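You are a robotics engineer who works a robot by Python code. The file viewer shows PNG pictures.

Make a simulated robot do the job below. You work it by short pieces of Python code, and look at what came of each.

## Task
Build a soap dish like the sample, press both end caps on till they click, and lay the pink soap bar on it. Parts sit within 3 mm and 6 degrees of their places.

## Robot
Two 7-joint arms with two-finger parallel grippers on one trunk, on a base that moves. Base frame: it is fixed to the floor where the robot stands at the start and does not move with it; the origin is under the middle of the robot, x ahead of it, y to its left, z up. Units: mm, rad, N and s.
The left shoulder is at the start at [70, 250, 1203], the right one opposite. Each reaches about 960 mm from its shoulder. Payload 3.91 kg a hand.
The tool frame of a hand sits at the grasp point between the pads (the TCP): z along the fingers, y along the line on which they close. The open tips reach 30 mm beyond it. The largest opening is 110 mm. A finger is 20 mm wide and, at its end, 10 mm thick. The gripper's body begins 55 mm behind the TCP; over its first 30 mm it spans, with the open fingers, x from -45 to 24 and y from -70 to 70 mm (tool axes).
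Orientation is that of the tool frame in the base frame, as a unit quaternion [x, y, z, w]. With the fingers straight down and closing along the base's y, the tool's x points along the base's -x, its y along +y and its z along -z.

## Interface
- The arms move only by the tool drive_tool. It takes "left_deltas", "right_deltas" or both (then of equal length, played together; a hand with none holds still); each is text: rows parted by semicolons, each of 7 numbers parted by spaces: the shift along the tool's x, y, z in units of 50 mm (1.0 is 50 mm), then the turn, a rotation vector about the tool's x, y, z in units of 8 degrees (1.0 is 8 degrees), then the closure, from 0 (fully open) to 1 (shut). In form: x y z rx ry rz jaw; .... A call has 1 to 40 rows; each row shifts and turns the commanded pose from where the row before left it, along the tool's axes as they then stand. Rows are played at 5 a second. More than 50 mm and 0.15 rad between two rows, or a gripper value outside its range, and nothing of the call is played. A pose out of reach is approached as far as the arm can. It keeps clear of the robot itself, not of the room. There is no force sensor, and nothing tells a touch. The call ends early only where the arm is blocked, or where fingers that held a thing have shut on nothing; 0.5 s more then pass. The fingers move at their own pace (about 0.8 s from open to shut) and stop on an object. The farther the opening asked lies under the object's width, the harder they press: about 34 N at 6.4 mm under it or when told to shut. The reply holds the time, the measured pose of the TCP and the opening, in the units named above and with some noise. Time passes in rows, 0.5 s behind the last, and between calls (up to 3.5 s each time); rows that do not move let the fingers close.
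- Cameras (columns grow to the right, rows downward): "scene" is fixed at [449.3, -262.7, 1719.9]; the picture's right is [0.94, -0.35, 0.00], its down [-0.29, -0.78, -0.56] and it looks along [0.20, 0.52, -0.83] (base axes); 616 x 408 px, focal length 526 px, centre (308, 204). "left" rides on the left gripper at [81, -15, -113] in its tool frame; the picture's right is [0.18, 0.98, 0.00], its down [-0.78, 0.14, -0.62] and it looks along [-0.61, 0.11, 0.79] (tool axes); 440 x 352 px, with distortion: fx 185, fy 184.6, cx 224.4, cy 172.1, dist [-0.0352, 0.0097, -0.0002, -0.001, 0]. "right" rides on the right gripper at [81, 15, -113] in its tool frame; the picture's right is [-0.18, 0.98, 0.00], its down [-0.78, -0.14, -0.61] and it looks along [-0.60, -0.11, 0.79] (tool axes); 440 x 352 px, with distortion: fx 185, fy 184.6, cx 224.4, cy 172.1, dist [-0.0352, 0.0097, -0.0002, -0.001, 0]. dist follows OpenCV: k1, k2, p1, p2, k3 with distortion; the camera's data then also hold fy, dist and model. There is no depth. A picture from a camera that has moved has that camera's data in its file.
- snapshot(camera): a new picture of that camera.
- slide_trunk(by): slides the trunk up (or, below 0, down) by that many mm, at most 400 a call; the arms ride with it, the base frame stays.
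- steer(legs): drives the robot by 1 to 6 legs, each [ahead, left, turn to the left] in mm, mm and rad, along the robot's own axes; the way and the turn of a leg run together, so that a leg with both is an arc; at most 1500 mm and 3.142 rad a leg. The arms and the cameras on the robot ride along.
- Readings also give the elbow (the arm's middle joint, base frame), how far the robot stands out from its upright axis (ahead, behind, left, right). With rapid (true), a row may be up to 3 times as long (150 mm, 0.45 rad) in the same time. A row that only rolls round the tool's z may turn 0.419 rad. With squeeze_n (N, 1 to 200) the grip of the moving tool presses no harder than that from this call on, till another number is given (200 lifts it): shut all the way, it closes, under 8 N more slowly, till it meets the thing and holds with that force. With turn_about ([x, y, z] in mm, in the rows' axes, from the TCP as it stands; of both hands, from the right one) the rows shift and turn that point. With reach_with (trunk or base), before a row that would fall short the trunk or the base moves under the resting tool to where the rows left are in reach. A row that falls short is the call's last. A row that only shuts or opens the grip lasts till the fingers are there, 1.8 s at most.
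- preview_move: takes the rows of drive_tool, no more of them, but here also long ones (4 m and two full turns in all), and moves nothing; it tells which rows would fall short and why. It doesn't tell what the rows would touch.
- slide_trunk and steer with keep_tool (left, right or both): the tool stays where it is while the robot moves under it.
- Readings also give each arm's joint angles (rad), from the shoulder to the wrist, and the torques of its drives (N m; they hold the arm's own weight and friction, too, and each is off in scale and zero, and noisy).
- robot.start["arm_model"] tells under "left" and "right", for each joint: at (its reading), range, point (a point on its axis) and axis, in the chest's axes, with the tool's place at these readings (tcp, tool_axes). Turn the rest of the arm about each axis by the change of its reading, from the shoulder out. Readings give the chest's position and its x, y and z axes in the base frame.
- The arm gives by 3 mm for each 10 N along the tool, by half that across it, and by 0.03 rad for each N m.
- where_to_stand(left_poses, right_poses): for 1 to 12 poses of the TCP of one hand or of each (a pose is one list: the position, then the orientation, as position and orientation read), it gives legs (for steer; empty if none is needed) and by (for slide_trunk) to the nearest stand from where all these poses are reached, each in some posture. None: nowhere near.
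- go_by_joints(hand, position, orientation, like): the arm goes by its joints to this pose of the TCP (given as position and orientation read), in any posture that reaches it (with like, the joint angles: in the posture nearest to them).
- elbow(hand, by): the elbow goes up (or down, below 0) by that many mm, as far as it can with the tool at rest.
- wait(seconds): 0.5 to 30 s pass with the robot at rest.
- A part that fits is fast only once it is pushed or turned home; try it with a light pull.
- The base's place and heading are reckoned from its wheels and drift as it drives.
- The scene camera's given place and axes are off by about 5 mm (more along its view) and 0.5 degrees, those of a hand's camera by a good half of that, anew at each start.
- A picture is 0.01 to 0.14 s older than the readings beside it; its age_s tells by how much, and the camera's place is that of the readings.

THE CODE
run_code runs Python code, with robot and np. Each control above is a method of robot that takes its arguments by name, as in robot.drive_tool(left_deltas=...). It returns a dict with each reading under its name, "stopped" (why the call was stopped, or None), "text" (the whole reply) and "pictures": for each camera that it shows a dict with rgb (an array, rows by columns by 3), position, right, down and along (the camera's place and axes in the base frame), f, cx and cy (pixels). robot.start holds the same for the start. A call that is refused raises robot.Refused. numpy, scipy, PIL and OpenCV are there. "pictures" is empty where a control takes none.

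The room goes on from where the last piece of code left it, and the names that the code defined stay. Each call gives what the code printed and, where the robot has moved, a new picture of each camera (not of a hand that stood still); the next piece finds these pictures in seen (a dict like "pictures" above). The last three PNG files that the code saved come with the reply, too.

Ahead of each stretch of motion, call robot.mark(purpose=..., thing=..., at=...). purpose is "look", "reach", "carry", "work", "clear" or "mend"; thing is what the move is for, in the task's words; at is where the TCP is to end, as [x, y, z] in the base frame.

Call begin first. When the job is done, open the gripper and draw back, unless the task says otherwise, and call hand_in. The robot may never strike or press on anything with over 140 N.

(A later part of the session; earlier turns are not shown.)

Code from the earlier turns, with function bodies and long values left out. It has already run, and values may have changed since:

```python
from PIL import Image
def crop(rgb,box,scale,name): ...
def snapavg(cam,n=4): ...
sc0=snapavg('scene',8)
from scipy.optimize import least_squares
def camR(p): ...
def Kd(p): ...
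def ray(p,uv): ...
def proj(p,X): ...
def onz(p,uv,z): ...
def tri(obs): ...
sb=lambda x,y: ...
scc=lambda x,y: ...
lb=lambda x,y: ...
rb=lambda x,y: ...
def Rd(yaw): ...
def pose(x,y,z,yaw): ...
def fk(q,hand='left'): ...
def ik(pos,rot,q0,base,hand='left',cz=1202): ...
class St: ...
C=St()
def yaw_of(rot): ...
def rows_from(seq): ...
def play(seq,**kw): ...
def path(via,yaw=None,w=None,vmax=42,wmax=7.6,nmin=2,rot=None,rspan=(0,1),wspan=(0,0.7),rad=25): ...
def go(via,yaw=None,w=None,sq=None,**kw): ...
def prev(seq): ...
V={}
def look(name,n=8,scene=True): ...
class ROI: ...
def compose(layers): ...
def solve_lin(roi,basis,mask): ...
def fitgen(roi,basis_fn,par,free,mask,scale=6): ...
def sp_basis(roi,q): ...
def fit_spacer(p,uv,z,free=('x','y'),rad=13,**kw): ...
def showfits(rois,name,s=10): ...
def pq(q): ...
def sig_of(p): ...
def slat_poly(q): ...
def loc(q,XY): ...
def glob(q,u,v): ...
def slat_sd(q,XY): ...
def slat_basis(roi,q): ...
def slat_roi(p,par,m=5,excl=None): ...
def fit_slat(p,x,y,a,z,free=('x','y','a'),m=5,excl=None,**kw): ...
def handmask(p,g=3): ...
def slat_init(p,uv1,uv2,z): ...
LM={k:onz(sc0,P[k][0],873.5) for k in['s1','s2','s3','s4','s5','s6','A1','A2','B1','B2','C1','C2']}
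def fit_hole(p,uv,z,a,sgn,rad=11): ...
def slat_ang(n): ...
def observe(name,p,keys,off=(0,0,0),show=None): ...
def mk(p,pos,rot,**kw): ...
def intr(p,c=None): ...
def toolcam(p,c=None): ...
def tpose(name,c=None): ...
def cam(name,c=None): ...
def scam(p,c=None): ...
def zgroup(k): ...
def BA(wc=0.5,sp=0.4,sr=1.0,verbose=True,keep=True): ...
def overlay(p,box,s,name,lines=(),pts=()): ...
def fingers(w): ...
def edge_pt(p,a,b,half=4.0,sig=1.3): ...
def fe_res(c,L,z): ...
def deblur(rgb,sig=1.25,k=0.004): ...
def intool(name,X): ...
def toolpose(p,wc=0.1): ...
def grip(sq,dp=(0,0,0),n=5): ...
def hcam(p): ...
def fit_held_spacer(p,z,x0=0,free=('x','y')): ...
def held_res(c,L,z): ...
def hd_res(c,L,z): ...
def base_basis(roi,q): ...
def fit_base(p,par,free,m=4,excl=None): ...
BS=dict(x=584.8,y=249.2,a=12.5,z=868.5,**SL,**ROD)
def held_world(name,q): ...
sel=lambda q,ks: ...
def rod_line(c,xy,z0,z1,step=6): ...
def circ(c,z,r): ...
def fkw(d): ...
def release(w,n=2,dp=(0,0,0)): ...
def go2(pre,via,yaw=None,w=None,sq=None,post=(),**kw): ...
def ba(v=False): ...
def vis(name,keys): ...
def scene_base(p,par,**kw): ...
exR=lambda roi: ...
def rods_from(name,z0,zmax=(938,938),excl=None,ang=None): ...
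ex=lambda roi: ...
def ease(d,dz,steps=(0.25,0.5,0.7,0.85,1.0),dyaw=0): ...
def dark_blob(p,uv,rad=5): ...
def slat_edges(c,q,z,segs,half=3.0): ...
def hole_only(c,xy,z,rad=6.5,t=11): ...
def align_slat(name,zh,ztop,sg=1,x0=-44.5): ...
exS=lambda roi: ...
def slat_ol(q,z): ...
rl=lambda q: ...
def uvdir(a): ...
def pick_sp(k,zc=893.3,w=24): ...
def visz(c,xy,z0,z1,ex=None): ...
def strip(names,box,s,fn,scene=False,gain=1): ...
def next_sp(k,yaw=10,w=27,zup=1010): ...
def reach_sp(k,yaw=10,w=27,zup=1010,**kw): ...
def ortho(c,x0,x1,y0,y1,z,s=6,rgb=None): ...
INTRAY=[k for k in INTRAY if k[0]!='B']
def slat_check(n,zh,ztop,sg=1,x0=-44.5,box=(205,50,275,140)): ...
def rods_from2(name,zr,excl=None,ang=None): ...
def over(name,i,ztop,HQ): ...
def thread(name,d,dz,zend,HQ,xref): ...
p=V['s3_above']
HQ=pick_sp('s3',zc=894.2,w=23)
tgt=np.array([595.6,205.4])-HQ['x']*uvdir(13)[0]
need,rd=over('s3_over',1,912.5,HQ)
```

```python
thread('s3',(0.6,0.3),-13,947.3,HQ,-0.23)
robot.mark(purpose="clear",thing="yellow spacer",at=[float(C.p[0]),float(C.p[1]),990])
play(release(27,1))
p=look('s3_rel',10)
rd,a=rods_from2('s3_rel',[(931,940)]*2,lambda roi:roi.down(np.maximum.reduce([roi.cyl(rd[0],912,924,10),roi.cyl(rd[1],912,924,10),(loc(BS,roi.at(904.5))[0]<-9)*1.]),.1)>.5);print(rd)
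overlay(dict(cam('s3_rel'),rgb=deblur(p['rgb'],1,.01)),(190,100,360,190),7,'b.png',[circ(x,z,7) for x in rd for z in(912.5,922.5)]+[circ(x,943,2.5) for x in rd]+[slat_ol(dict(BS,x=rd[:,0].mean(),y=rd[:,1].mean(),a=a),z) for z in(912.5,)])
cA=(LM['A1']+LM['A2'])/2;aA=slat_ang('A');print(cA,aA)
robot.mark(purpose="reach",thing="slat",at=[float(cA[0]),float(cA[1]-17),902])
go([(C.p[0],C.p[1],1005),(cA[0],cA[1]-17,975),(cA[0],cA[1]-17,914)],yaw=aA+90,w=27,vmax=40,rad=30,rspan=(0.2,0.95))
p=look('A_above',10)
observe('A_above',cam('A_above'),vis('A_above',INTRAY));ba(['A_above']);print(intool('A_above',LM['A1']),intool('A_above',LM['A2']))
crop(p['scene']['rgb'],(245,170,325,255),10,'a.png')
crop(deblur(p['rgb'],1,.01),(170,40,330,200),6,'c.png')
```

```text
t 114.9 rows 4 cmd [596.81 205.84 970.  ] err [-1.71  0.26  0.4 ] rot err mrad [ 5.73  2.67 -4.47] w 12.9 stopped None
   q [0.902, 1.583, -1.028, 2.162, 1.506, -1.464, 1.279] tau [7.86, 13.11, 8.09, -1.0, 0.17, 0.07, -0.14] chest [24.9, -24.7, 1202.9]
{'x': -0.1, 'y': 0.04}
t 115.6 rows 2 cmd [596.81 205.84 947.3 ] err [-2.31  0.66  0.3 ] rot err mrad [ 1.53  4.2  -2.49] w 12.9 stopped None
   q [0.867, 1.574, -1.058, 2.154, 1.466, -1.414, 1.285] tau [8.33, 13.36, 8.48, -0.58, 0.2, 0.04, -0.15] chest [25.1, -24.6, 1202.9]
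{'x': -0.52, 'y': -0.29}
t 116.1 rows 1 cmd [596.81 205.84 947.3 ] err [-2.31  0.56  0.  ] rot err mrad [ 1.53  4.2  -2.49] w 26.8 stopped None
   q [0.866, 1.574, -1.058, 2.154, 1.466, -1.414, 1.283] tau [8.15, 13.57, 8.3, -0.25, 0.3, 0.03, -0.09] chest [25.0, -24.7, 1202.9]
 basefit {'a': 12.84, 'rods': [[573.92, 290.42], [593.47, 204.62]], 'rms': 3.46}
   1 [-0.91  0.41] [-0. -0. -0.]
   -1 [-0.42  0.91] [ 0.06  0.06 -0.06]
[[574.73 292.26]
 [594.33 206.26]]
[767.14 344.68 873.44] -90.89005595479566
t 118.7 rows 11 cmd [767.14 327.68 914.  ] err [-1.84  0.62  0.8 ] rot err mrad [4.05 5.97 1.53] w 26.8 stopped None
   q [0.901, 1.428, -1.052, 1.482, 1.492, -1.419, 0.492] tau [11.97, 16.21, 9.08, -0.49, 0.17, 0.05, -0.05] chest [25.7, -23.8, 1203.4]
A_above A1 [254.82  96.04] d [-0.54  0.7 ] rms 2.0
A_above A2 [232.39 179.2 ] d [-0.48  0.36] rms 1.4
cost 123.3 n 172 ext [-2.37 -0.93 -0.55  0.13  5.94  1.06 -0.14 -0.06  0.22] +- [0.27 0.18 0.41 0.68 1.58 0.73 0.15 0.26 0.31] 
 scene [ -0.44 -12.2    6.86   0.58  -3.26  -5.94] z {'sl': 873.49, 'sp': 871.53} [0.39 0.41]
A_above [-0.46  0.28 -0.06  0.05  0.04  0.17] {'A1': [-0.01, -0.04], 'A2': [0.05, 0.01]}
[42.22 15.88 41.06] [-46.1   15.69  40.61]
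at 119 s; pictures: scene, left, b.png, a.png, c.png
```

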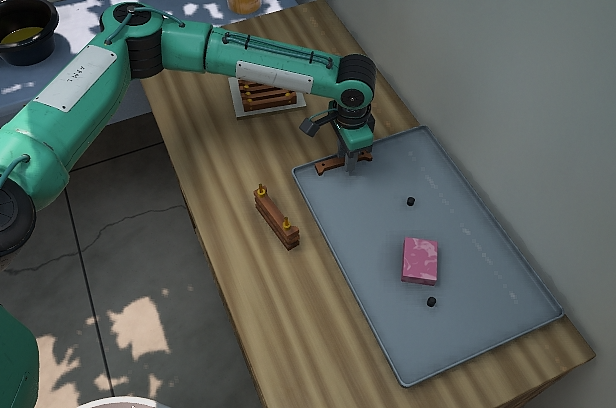

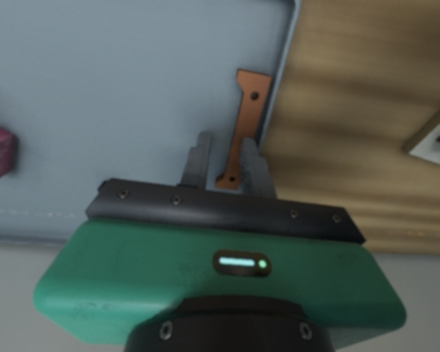

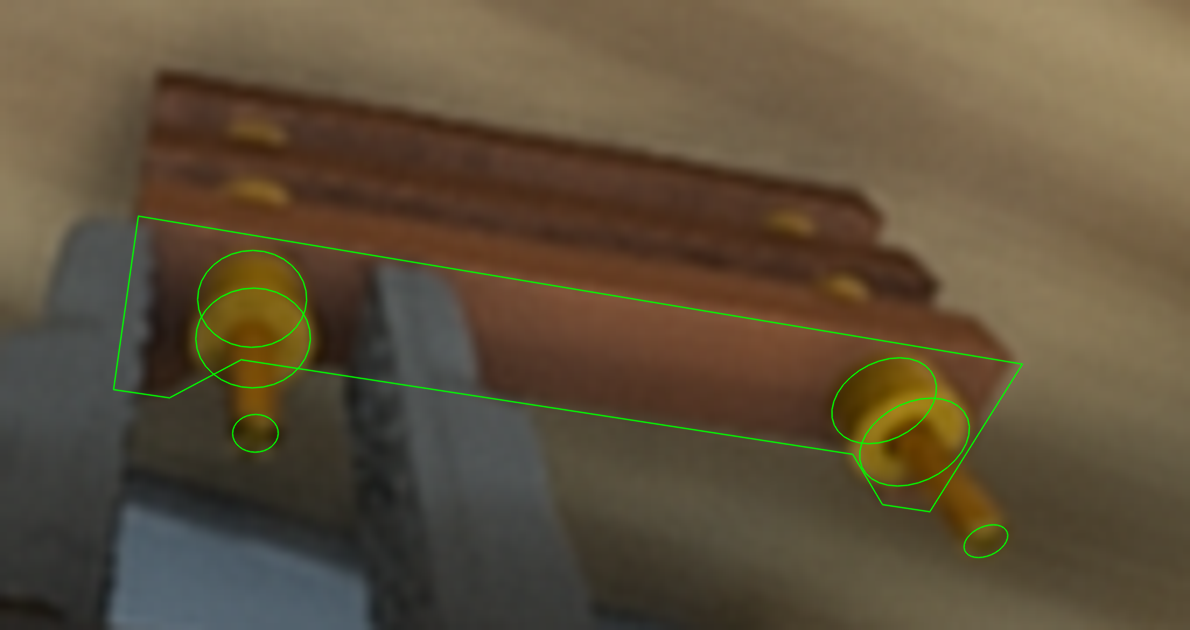

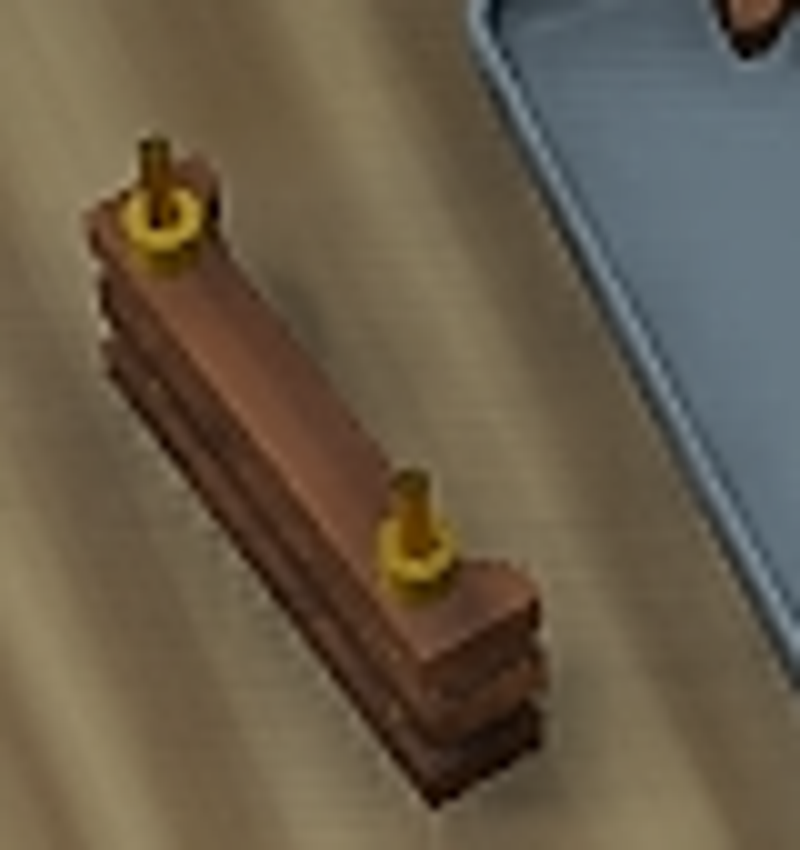

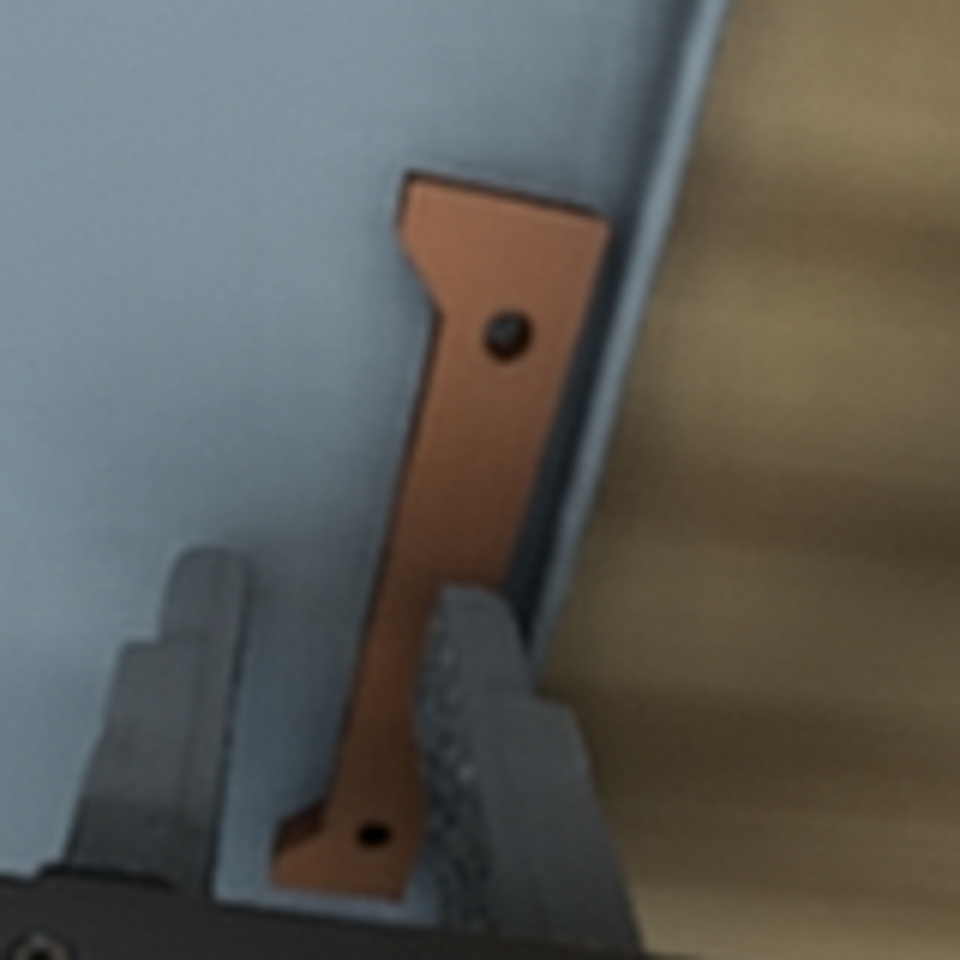

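```python
robot.mark(purpose="work",thing="slat",at=[768,311,903])
p0=C.p.copy()
play([(p0+d,C.r,C.w) for d in np.array([[0.8,0,-5],[1.2,0,-10],[1.2,0,-13.3],[1.2,-3,-13.5],[1.2,-8,-13.5],[1.2,-13,-13.5],[1.2,-17,-13.5]])])
p=look('A_drag',8)
crop(deblur(p['rgb'],1,.01),(170,40,330,200),6,'c.png')
```

```text
t 120.5 rows 7 cmd [768.34 310.68 900.5 ] err [-0.64  1.02  5.2 ] rot err mrad [12.   -0.09  3.53] w 27.6 stopped None
   q [0.899, 1.395, -1.052, 1.485, 1.461, -1.422, 0.531] tau [8.08, 10.04, 5.79, 0.7, 0.96, 0.4, -0.09] chest [25.1, -24.6, 1204.3]
at 120 s; pictures: scene, left, c.png
```

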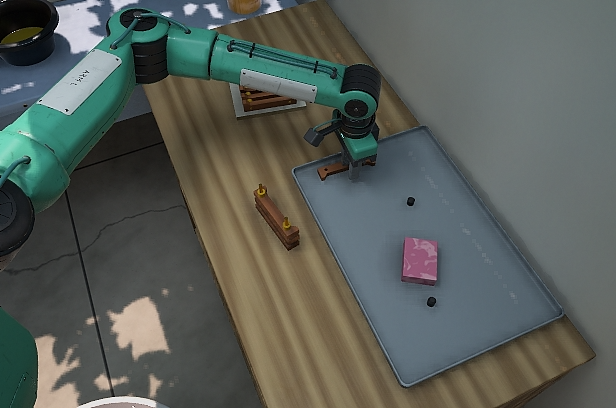

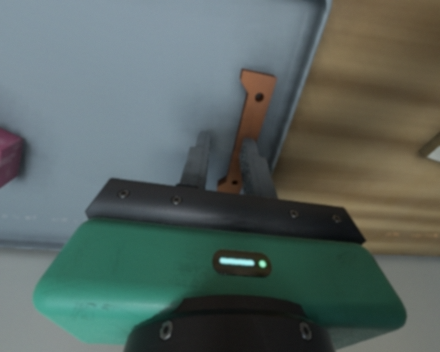

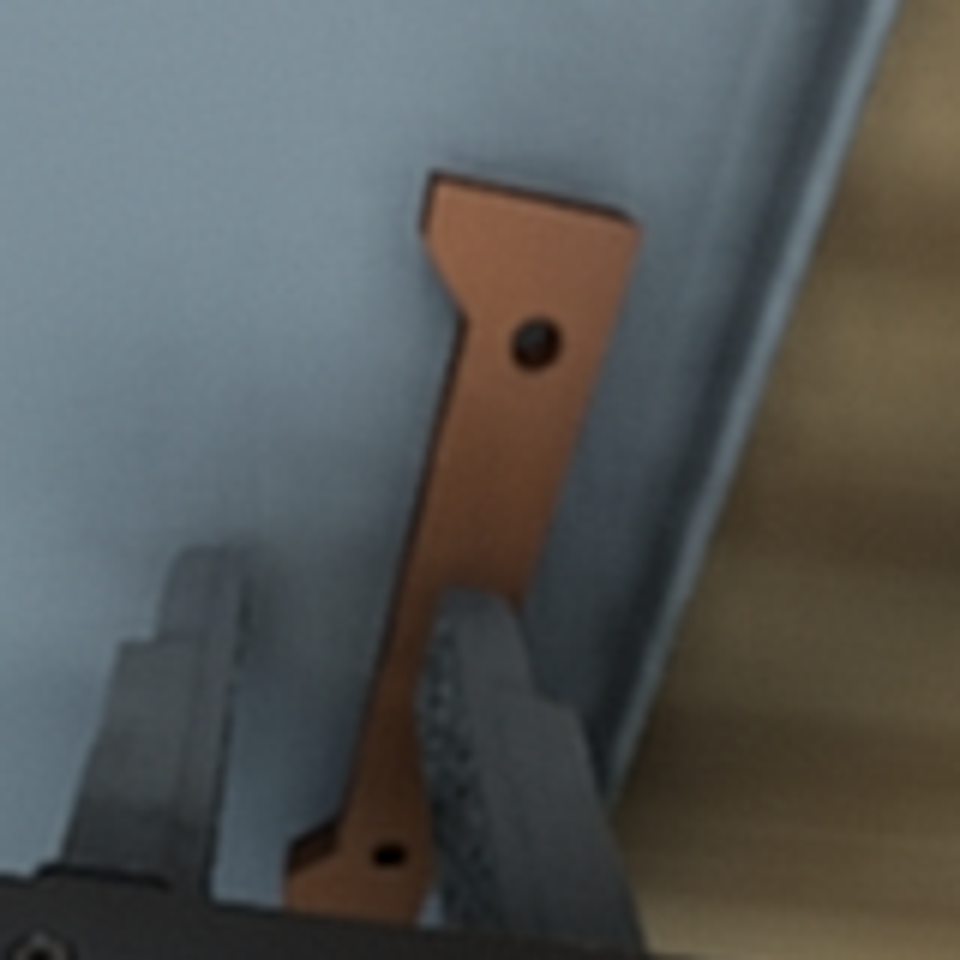

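```python
INTRAY=[]
c=cam('A_drag');zA=LM['A1'][2]
h1=hole_only(c,onz(c,(170+536/6,40+344/6),zA)[:2],zA);a1=np.array([h1['x'],h1['y']]);a2=onz(c,dark_blob(p,(170+389/6,40+854/6),4),zA)[:2]
cA=(a1+a2)/2;yA=np.degrees(np.arctan2(*(a2-a1)[::-1]));print(a1,a2,cA,yA,np.linalg.norm(a2-a1))
robot.mark(purpose="reach",thing="slat",at=[float(cA[0]),float(cA[1]),895])
t_=(cA[0]+1.8,cA[1]-0.5)
go([(C.p[0],C.p[1],918),(*t_,918),(*t_,894.6)],yaw=yA,w=27,vmax=9,rad=8)
p=look('A_at',8,scene=False)
crop(deblur(p['rgb'],1,.01),(170,40,330,200),6,'c.png')
```

```text
[723.99 330.72] [811.55 329.46] [767.77 330.09] -0.824071104496149 87.56792693901355
t 122.4 rows 9 cmd [769.57 329.59 894.6 ] err [-1.87  0.31  0.9 ] rot err mrad [4.04 5.97 0.38] w 26.6 stopped None
   q [0.867, 1.412, -1.051, 1.457, 1.484, -1.388, 0.485] tau [12.03, 16.68, 9.22, -0.77, 0.13, 0.05, -0.06] chest [26.5, -24.5, 1202.7]
at 122 s; pictures: scene, left, c.png
```

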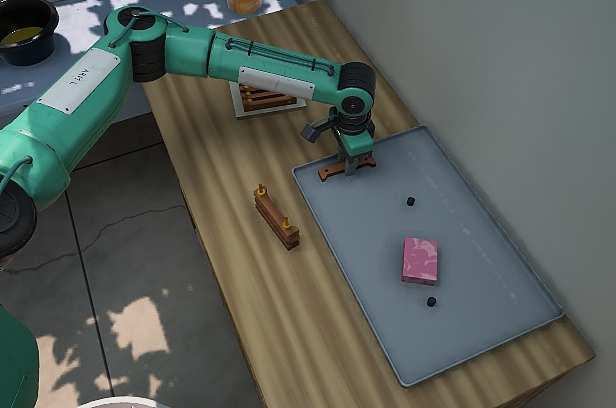

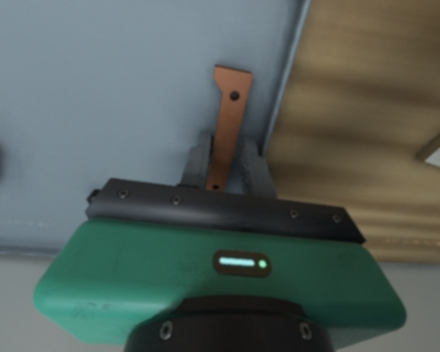

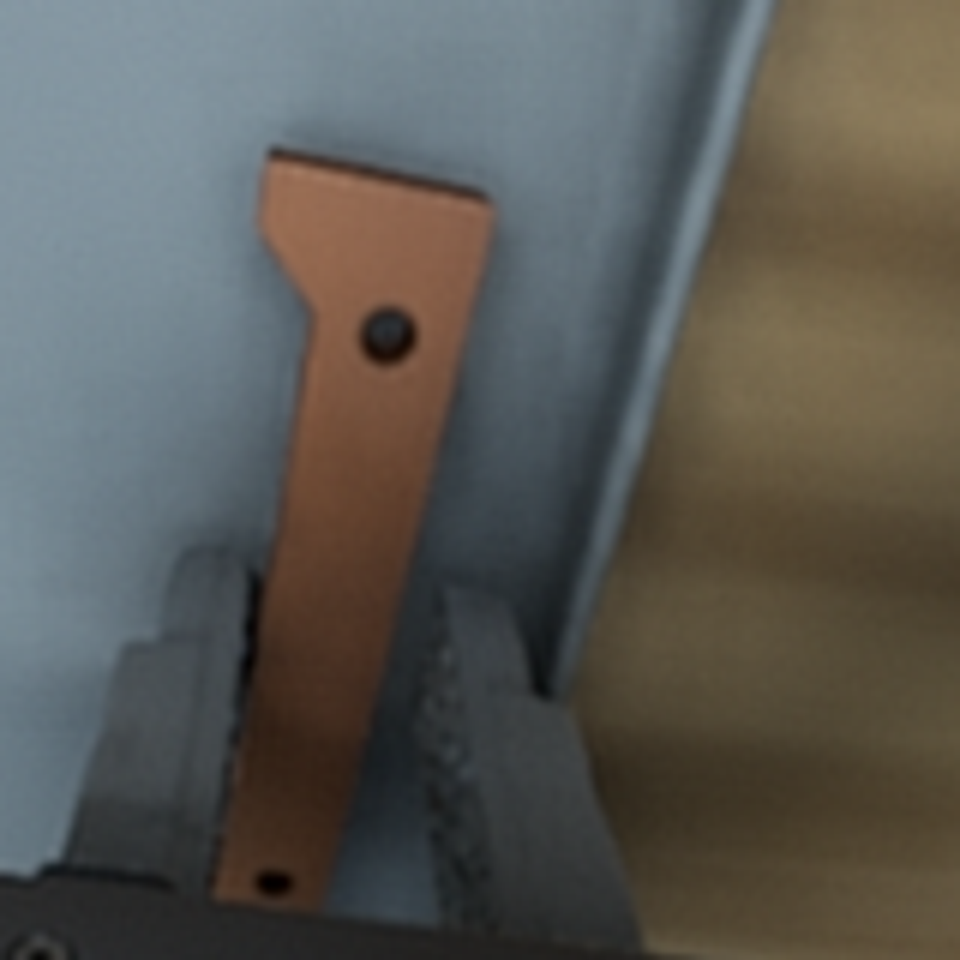

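```python
grip(20)
p=look('A_grip',10,scene=False)
zh=zA-tpose('A_grip')[0][2];qh=hole_only(hcam(p),(-44,0),zh);print(zh,pq(qh))
assert 15.5<C.last['left_gripper_width']<19
BS.update(x=rd[:,0].mean(),y=rd[:,1].mean(),a=12.85)
eu,ev=uvdir(12.85);tgt=rd.mean(0)+[1.0,-0.3]-(qh['x']+44.1)*ev
robot.mark(purpose="carry",thing="slat",at=[float(tgt[0]),float(tgt[1]),958])
kw=dict(yaw=102.85,vmax=36,rad=40,rspan=(0.12,0.9),wmax=8.2);via=[(C.p[0],C.p[1],1005),(*tgt,1022),(*tgt,982)]
pv=robot.preview_move(left_deltas=rows_from(path(via,**kw)))['text'];print(pv)
assert 'every row is in reach' in pv
go(via,**kw)
Q=slat_check('A_over',zh,912.5,-1,qh['x'],box=(195,50,265,140))
```

```text
t 123.4 rows 1 cmd [769.57 329.59 894.6 ] err [-2.07 -0.09  0.6 ] rot err mrad [-0.03 -4.    0.38] w 17.0 stopped None
   q [0.864, 1.414, -1.051, 1.463, 1.487, -1.377, 0.487] tau [11.1, 17.0, 9.04, 0.11, 0.13, 0.11, -0.1] chest [26.3, -24.5, 1202.7]
-21.864856716610234 {'x': -43.99, 'y': -0.32, 'rh': 3.38, 't': 8.47, 'rms': 1.59}
every row is in reach
t 127.8 rows 20 cmd [585.56 248.85 982.  ] err [-1.56  0.75 -0.1 ] rot err mrad [ 2.49  3.13 -1.71] w 17.0 stopped None
   q [0.932, 1.723, -1.077, 2.178, 1.564, -1.407, 2.745] tau [6.2, 13.45, 8.53, -1.04, 0.13, 0.06, -0.07] chest [25.5, -23.3, 1202.5]
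held holes (hand frame) [-44.14  -0.28 -21.86] [ 44.02   0.16 -21.86] {'rh': 3.25, 't': 1.87}
held world L,R [573.22 292.52 959.96] [593.1  206.59 959.62] a 13.03
lower edges vs held pose: end,end,long x5,horn [(-1.1, 56), (-1.59, 6), (0.27, 23), (0.77, 59), (1.77, 3), (2.25, 5), (2.39, 5), (-0.96, 21)]
held edges                                     [(-0.73, 84), (-0.43, 89), (-0.08, 30), (0.12, 43), (0.43, 30), (0.99, 35), (-0.77, 93), (-0.29, 107)]
scene: held R hole [595.09 206.39 959.62]
  rod R from it along [-0.96  0.29] [-0.33 -1.65 -1.98]
at 128 s; pictures: scene, left, a.png, c.png
```

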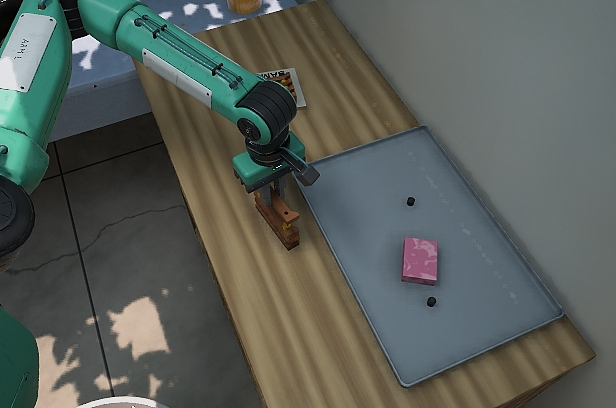

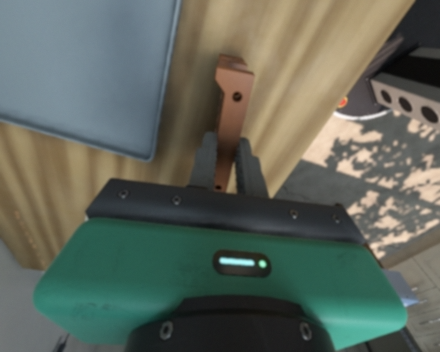

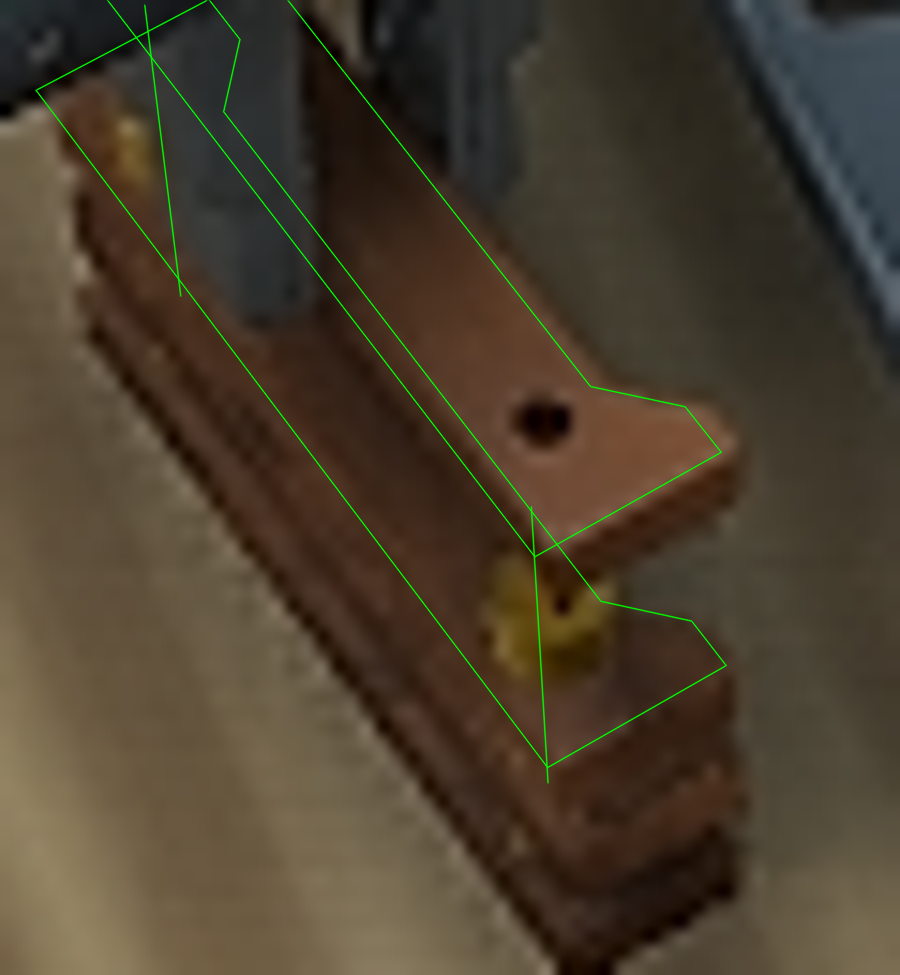

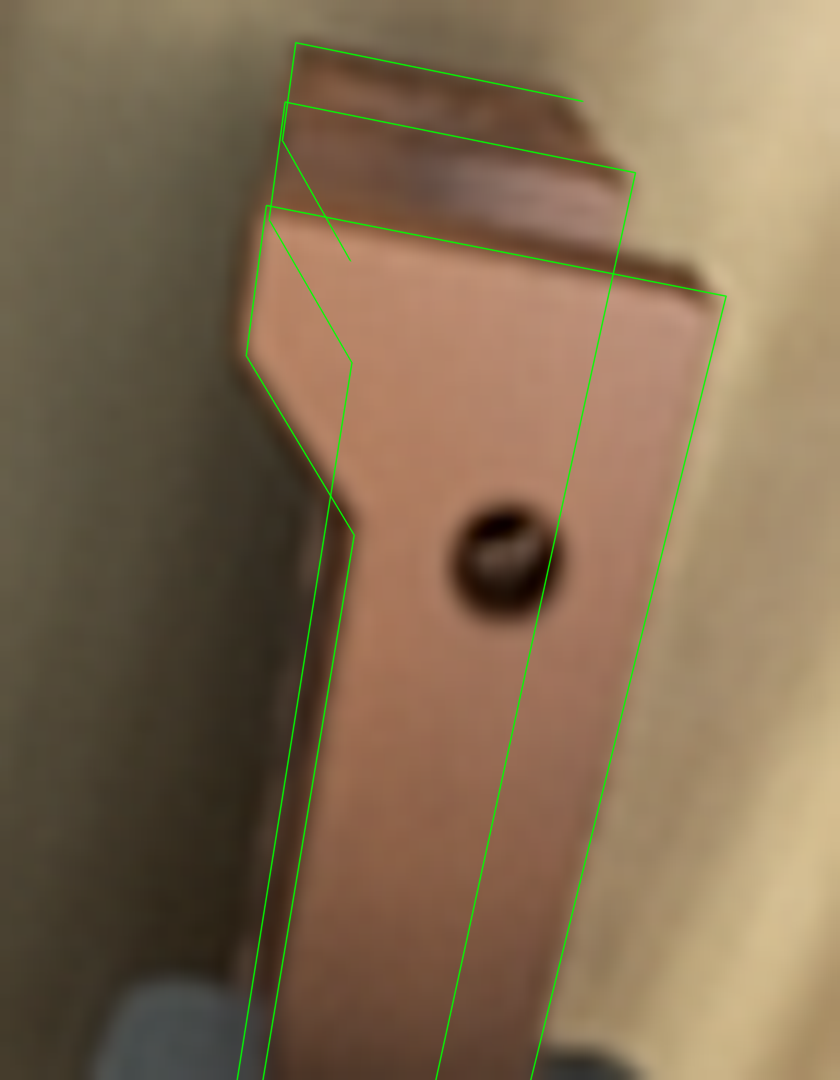

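```python
s_=scam(sc0)
print('tips now',onz(s_,(286.1,217.9),942.5),onz(s_,(260.4,184.7),942.5),' at B',onz(s_,(285.8,218.1),942.5),onz(s_,(260.1,185.0),942.5))
for n in('B_above','A_above','A_drag'):
    n_,o=rod_line(scam(V[n]['scene']),(595.09,206.39),929,941,step=3);print(n,o[:,1])
print(slat_edges(cam('A_over'),Q,Q['z'],[((-9,v),(-9,v+12),(-1,0)) for v in(-55,-40,-28,-20)]+[((9,v),(9,v+12),(1,0)) for v in(-40,-28,-20)]))
strip(['A_grip','A_over'],(200,50,270,200),7,'a.png',gain=1.3)
```

```text
tips now [594.74 207.56 942.5 ] [574.88 293.03 942.5 ]  at B [594.1  207.35 942.5 ] [574.15 292.57 942.5 ]
B_above [1.35 1.29 1.38 1.44]
A_above [0.3  0.69 0.72 0.75]
A_drag [0.3  0.69 0.72 0.75]
[(-0.14, 25), (0.17, 32), (0.05, 52), (0.15, 33), (-0.12, 104), (-0.18, 72), (-0.4, 35)]
at 128 s; pictures: a.png
```

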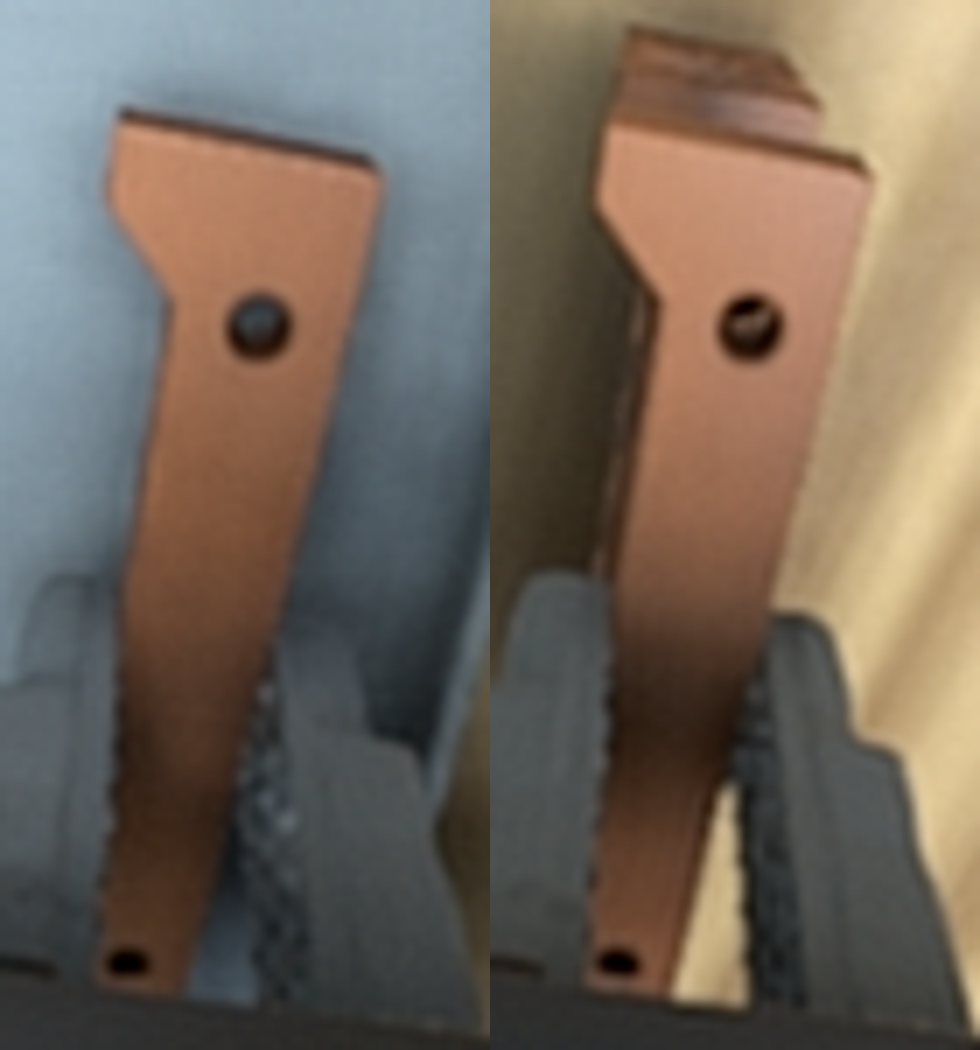

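```python
ease(-0.1*eu+1.2*ev,-14.5)
p=look('A_in',8)
strip(['A_over','A_in'],(200,50,280,200),6,'a.png',gain=1.2)
strip(['A_over','A_in'],(250,185,310,255),10,'c.png',True)
```

```text
t 129.1 rows 5 cmd [585.19 250.   967.5 ] err [-0.59 -0.2   1.2 ] rot err mrad [ 2.49  3.13 -1.71] w 17.0 stopped None
   q [0.913, 1.721, -1.098, 2.173, 1.541, -1.372, 2.742] tau [5.62, 13.3, 8.52, -1.36, 0.01, -0.04, -0.07] chest [25.4, -23.4, 1202.5]
at 129 s; pictures: scene, left, a.png, c.png
```

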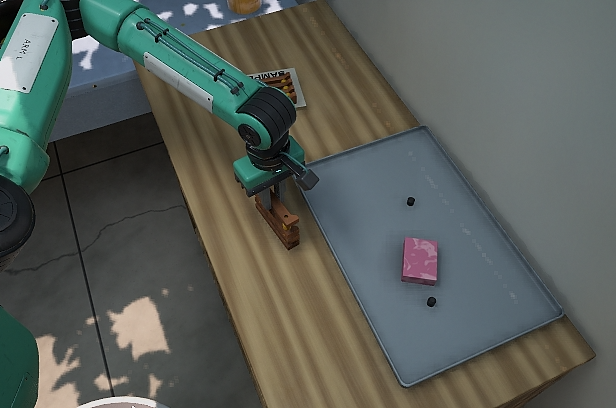

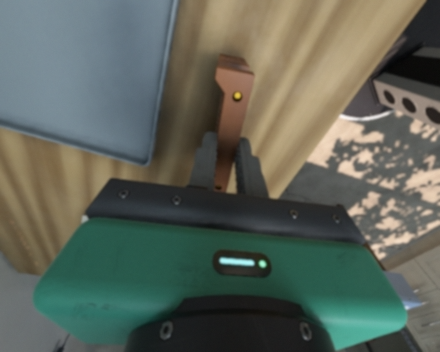

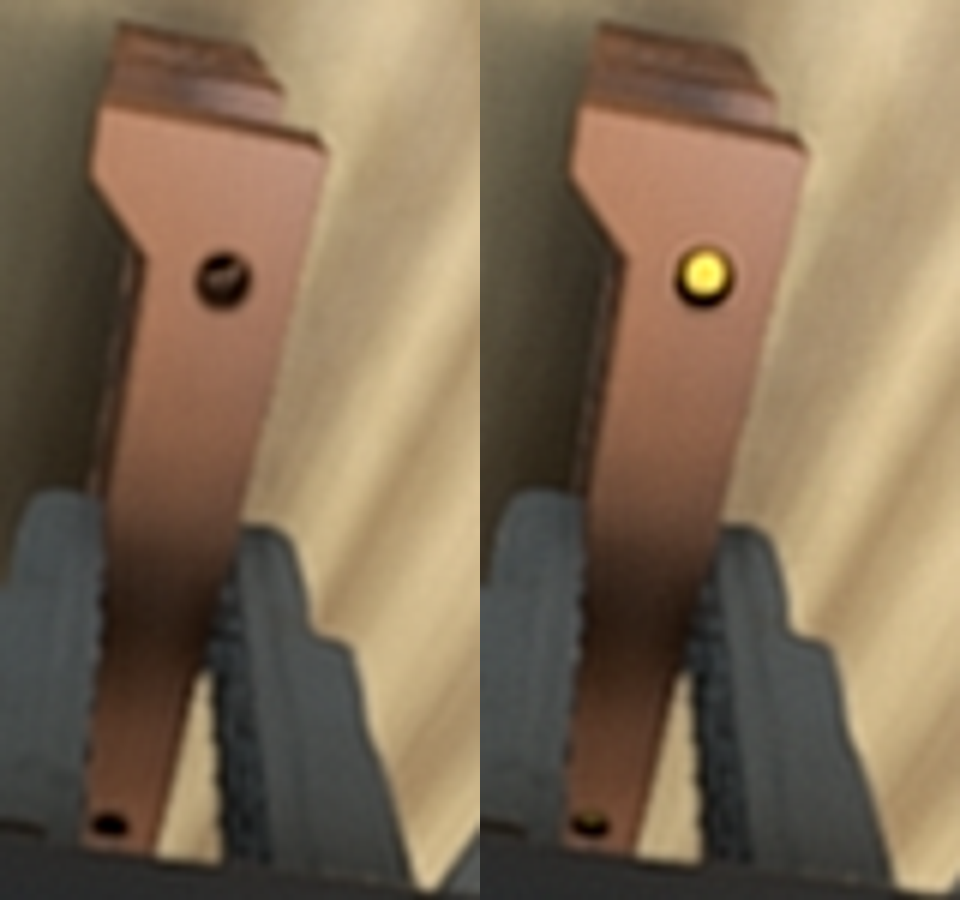

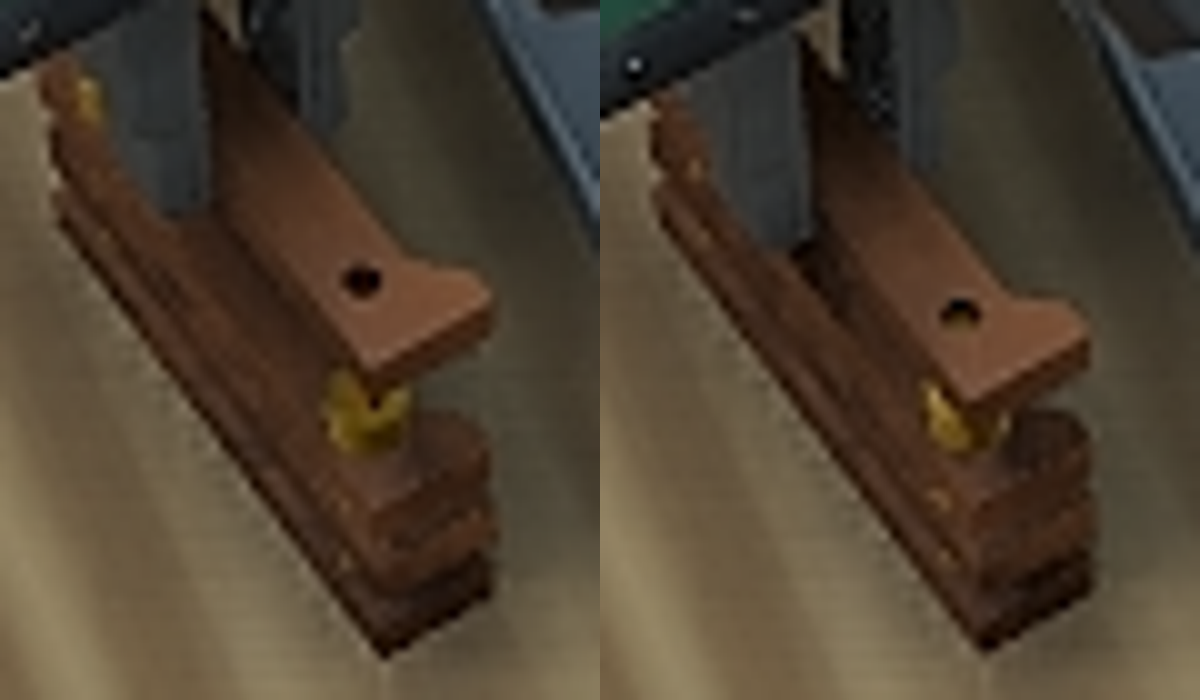

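```python
go([(C.p[0],C.p[1],956)],vmax=7)
robot.mark(purpose="clear",thing="slat",at=[585,250,990])
play(release(28,1))
p=look('A_rel',10)
crop(deblur(p['rgb'],1,.01),(170,40,300,210),5,'c.png')
def cap_basis(roi,q):
    c=np.array([q['x'],q['y']]);z=q['z']
    body=np.maximum.reduce([roi.cyl(c,z-q['h'],z-q['ch']*(1-f),q['r']-q['ch']*f) for f in(0,.33,.67,1)])
    L=compose([body,roi.disc(c,z,q['r']-q['ch'])])
    ao=np.exp(-np.clip(np.linalg.norm(roi.at(z-q['h'])-c,axis=-1)-q['r'],0,None)/5)*L[0]
    B=[roi.down(m,q['sig']) for m in L+[ao]]
    return B+[B[0]*roi.gx,B[0]*roi.gy]
def fit_cap_multi(names,xy,par0,free):
    rois=[]
    for n in names:
        c=cam(n);u=proj(c,np.r_[circ(xy,877,14),circ(xy,861,14)]);roi=ROI(c,(*(u.min(0)-1),*(u.max(0)+1)))
        mask=(roi.down(roi.cyl(np.array(xy),861,877,12.5),.1)>.5)&~handmask(c)[roi.box[1]:roi.box[3],roi.box[0]:roi.box[2]];rois.append((roi,mask))
    def f(x):
        q=dict(par0,x=xy[0],y=xy[1],sig=1.25);q.update({k:q[k]+v for k,v in zip(free,x)});o=[]
        for j,(roi,m) in enumerate(rois):
            d=x[len(free)+2*j:][:2];o+=[solve_lin(roi,cap_basis(roi,dict(q,x=q['x']+d[0],y=q['y']+d[1])),m),d*100]
        f.q=q;return np.concatenate(o)
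    def J(x):
        f0=f(x);return np.stack([(f(x+0.03*e)-f0)/0.03 for e in np.eye(len(x))],1)
    s=least_squares(f,np.zeros(len(free)+2*len(rois)),jac=J,max_nfev=15,xtol=1e-3);f(s.x);print(s.x[len(free):]);return f.q,[r_ for r_,_ in rois]
CP=dict(z=876,h=14,r=7,ch=2)
q1,ro1=fit_cap_multi(['s1_at','s1_above','C_above','s3_above','s1_near'],(786,-1),CP,['x','y','z','h','r','ch']);print(pq(q1))
q2,ro2=fit_cap_multi(['s5_above','s6_above','s6_grip','B_above','s3_above','C_over'],(848,199),CP,['x','y','z','h','r','ch']);print(pq(q2))
showfits(ro1,'a.png',6);showfits(ro2,'b.png',5)
```

```text
t 129.8 rows 2 cmd [585.19 250.   956.  ] err [-2.39  0.5   0.1 ] rot err mrad [ 2.49  3.13 -1.71] w 17.0 stopped None
   q [0.895, 1.712, -1.115, 2.169, 1.522, -1.346, 2.749] tau [6.3, 14.35, 8.45, -0.72, 0.16, 0.1, -0.01] chest [25.6, -23.3, 1202.4]
t 130.4 rows 1 cmd [585.19 250.   956.  ] err [-2.39  0.2   0.1 ] rot err mrad [ 3.74  4.69 -1.71] w 28.0 stopped None
   q [0.895, 1.712, -1.115, 2.169, 1.522, -1.346, 2.747] tau [6.19, 15.13, 7.82, -0.32, 0.2, -0.03, -0.13] chest [25.5, -23.4, 1202.5]
[-0.08 -0.1  -0.07 -0.02 -0.01  0.01  0.1   0.07  0.06  0.03]
{'z': 873.36, 'h': 11.61, 'r': 5.35, 'ch': -1.63, 'x': 788.61, 'y': -1.63, 'sig': 1.25}
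[ 0.14  0.04  0.36  0.15  0.36 -0.26 -0.63  0.22 -0.21 -0.07 -0.02 -0.09]
{'z': 875.73, 'h': 14.35, 'r': 7.04, 'ch': 2.73, 'x': 852.5, 'y': 202.44, 'sig': 1.25}
at 130 s; pictures: scene, left, c.png, a.png, b.png
```

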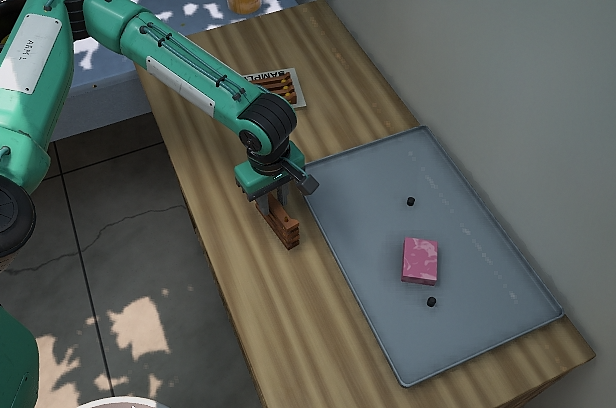

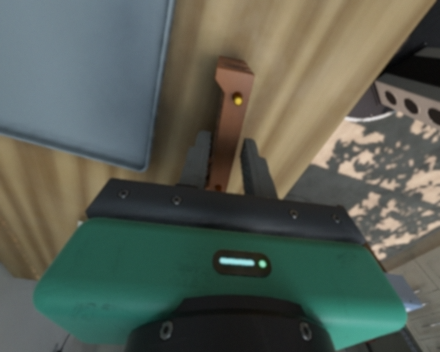

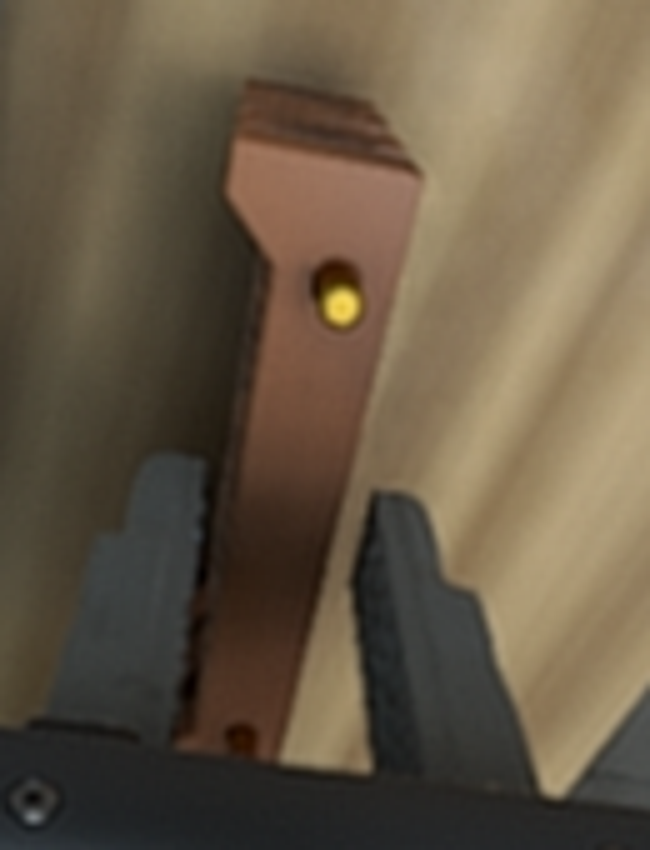

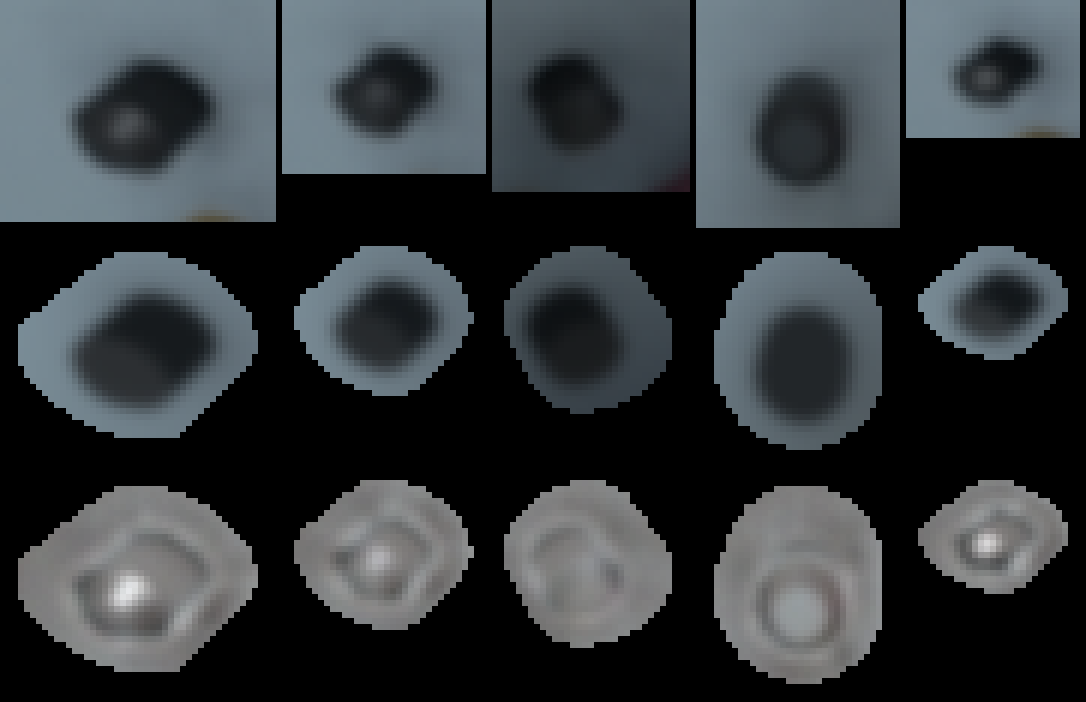

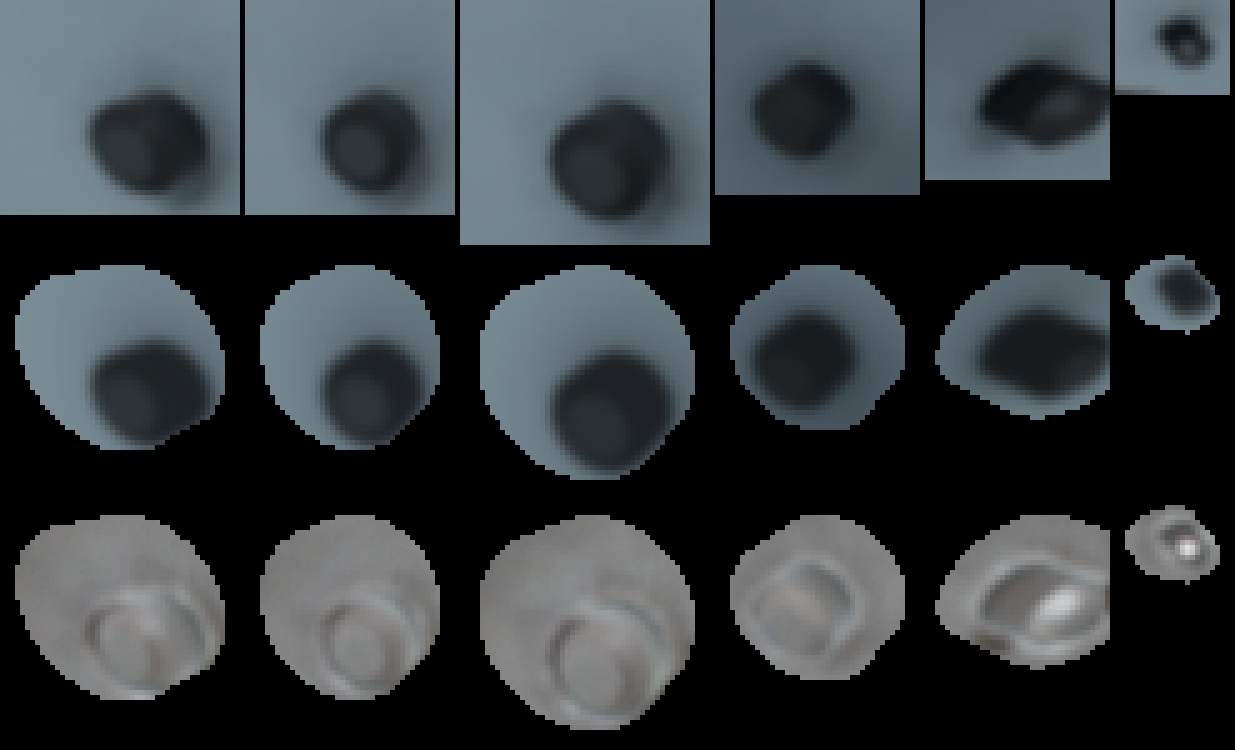

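```python
CP=dict(z=875.6,h=14.1,r=7.0,ch=2.4);CAPS={'cap1':np.array([788.6,-1.6]),'cap2':np.array([852.5,202.4])}
def fit_cap(c,xy,z,rad=11,held=False):
    par=dict(CP,x=xy[0],y=xy[1],z=z,sig=1.25)
    for it in range(2):
        cc=np.array([par['x'],par['y']]);u=proj(c,np.r_[circ(cc,z,14),circ(cc,z-14,14)]);roi=ROI(c,(*(u.min(0)-1),*(u.max(0)+1)))
        mask=(roi.down(roi.cyl(cc,z-14,z-2,rad),.1)>.5)
        if not held: mask&=~handmask(c,2)[roi.box[1]:roi.box[3],roi.box[0]:roi.box[2]]
        else: mask&=(np.abs(roi.down(roi.at(z-14)[...,1],.1))<4.5)&(roi.down(roi.at(z-14)[...,0],.1)<par['x'])|(np.abs(roi.down(roi.at(z-2)[...,1],.1)+1)<3.5)
        par=fitgen(roi,cap_basis,par,['x'] if held else ['x','y'],mask)
    return par,roi
def reach_cap(k,yaw,zup=1000,**kw):
    s=CAPS[k];robot.mark(purpose="reach",thing="end cap",at=[float(s[0]),float(s[1]),897])
    go([(C.p[0],C.p[1],zup),(s[0],s[1],985),(s[0]+0.5,s[1],928)],yaw=yaw,w=27,vmax=42,rad=30,**kw)
    n=k+'_above';p=look(n);q_,roi=fit_cap(cam(n),s,CP['z']);CAPS[k]=np.array([q_['x'],q_['y']]);print(sel(q_,('x','y','rms')),intool(n,[q_['x'],q_['y'],CP['z']]))
    crop(p['scene']['rgb'],(245,170,325,255),10,'a.png')
reach_cap('cap2',12,rspan=(0.15,0.92))
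```

```text
t 134.9 rows 19 cmd [853.  202.4 928. ] err [-1.1 -0.2 -0.2] rot err mrad [ 3.77  2.41 -3.14] w 28.0 stopped None
   q [1.107, 1.059, -1.047, 1.21, 1.323, -1.595, 0.766] tau [19.07, 9.81, 8.14, 0.81, 0.3, -0.1, -0.14] chest [26.6, -25.0, 1202.5]
{'x': 852.63, 'y': 201.78, 'rms': 3.3} [-1.09 -0.64 51.81]
at 135 s; pictures: scene, left, a.png
```

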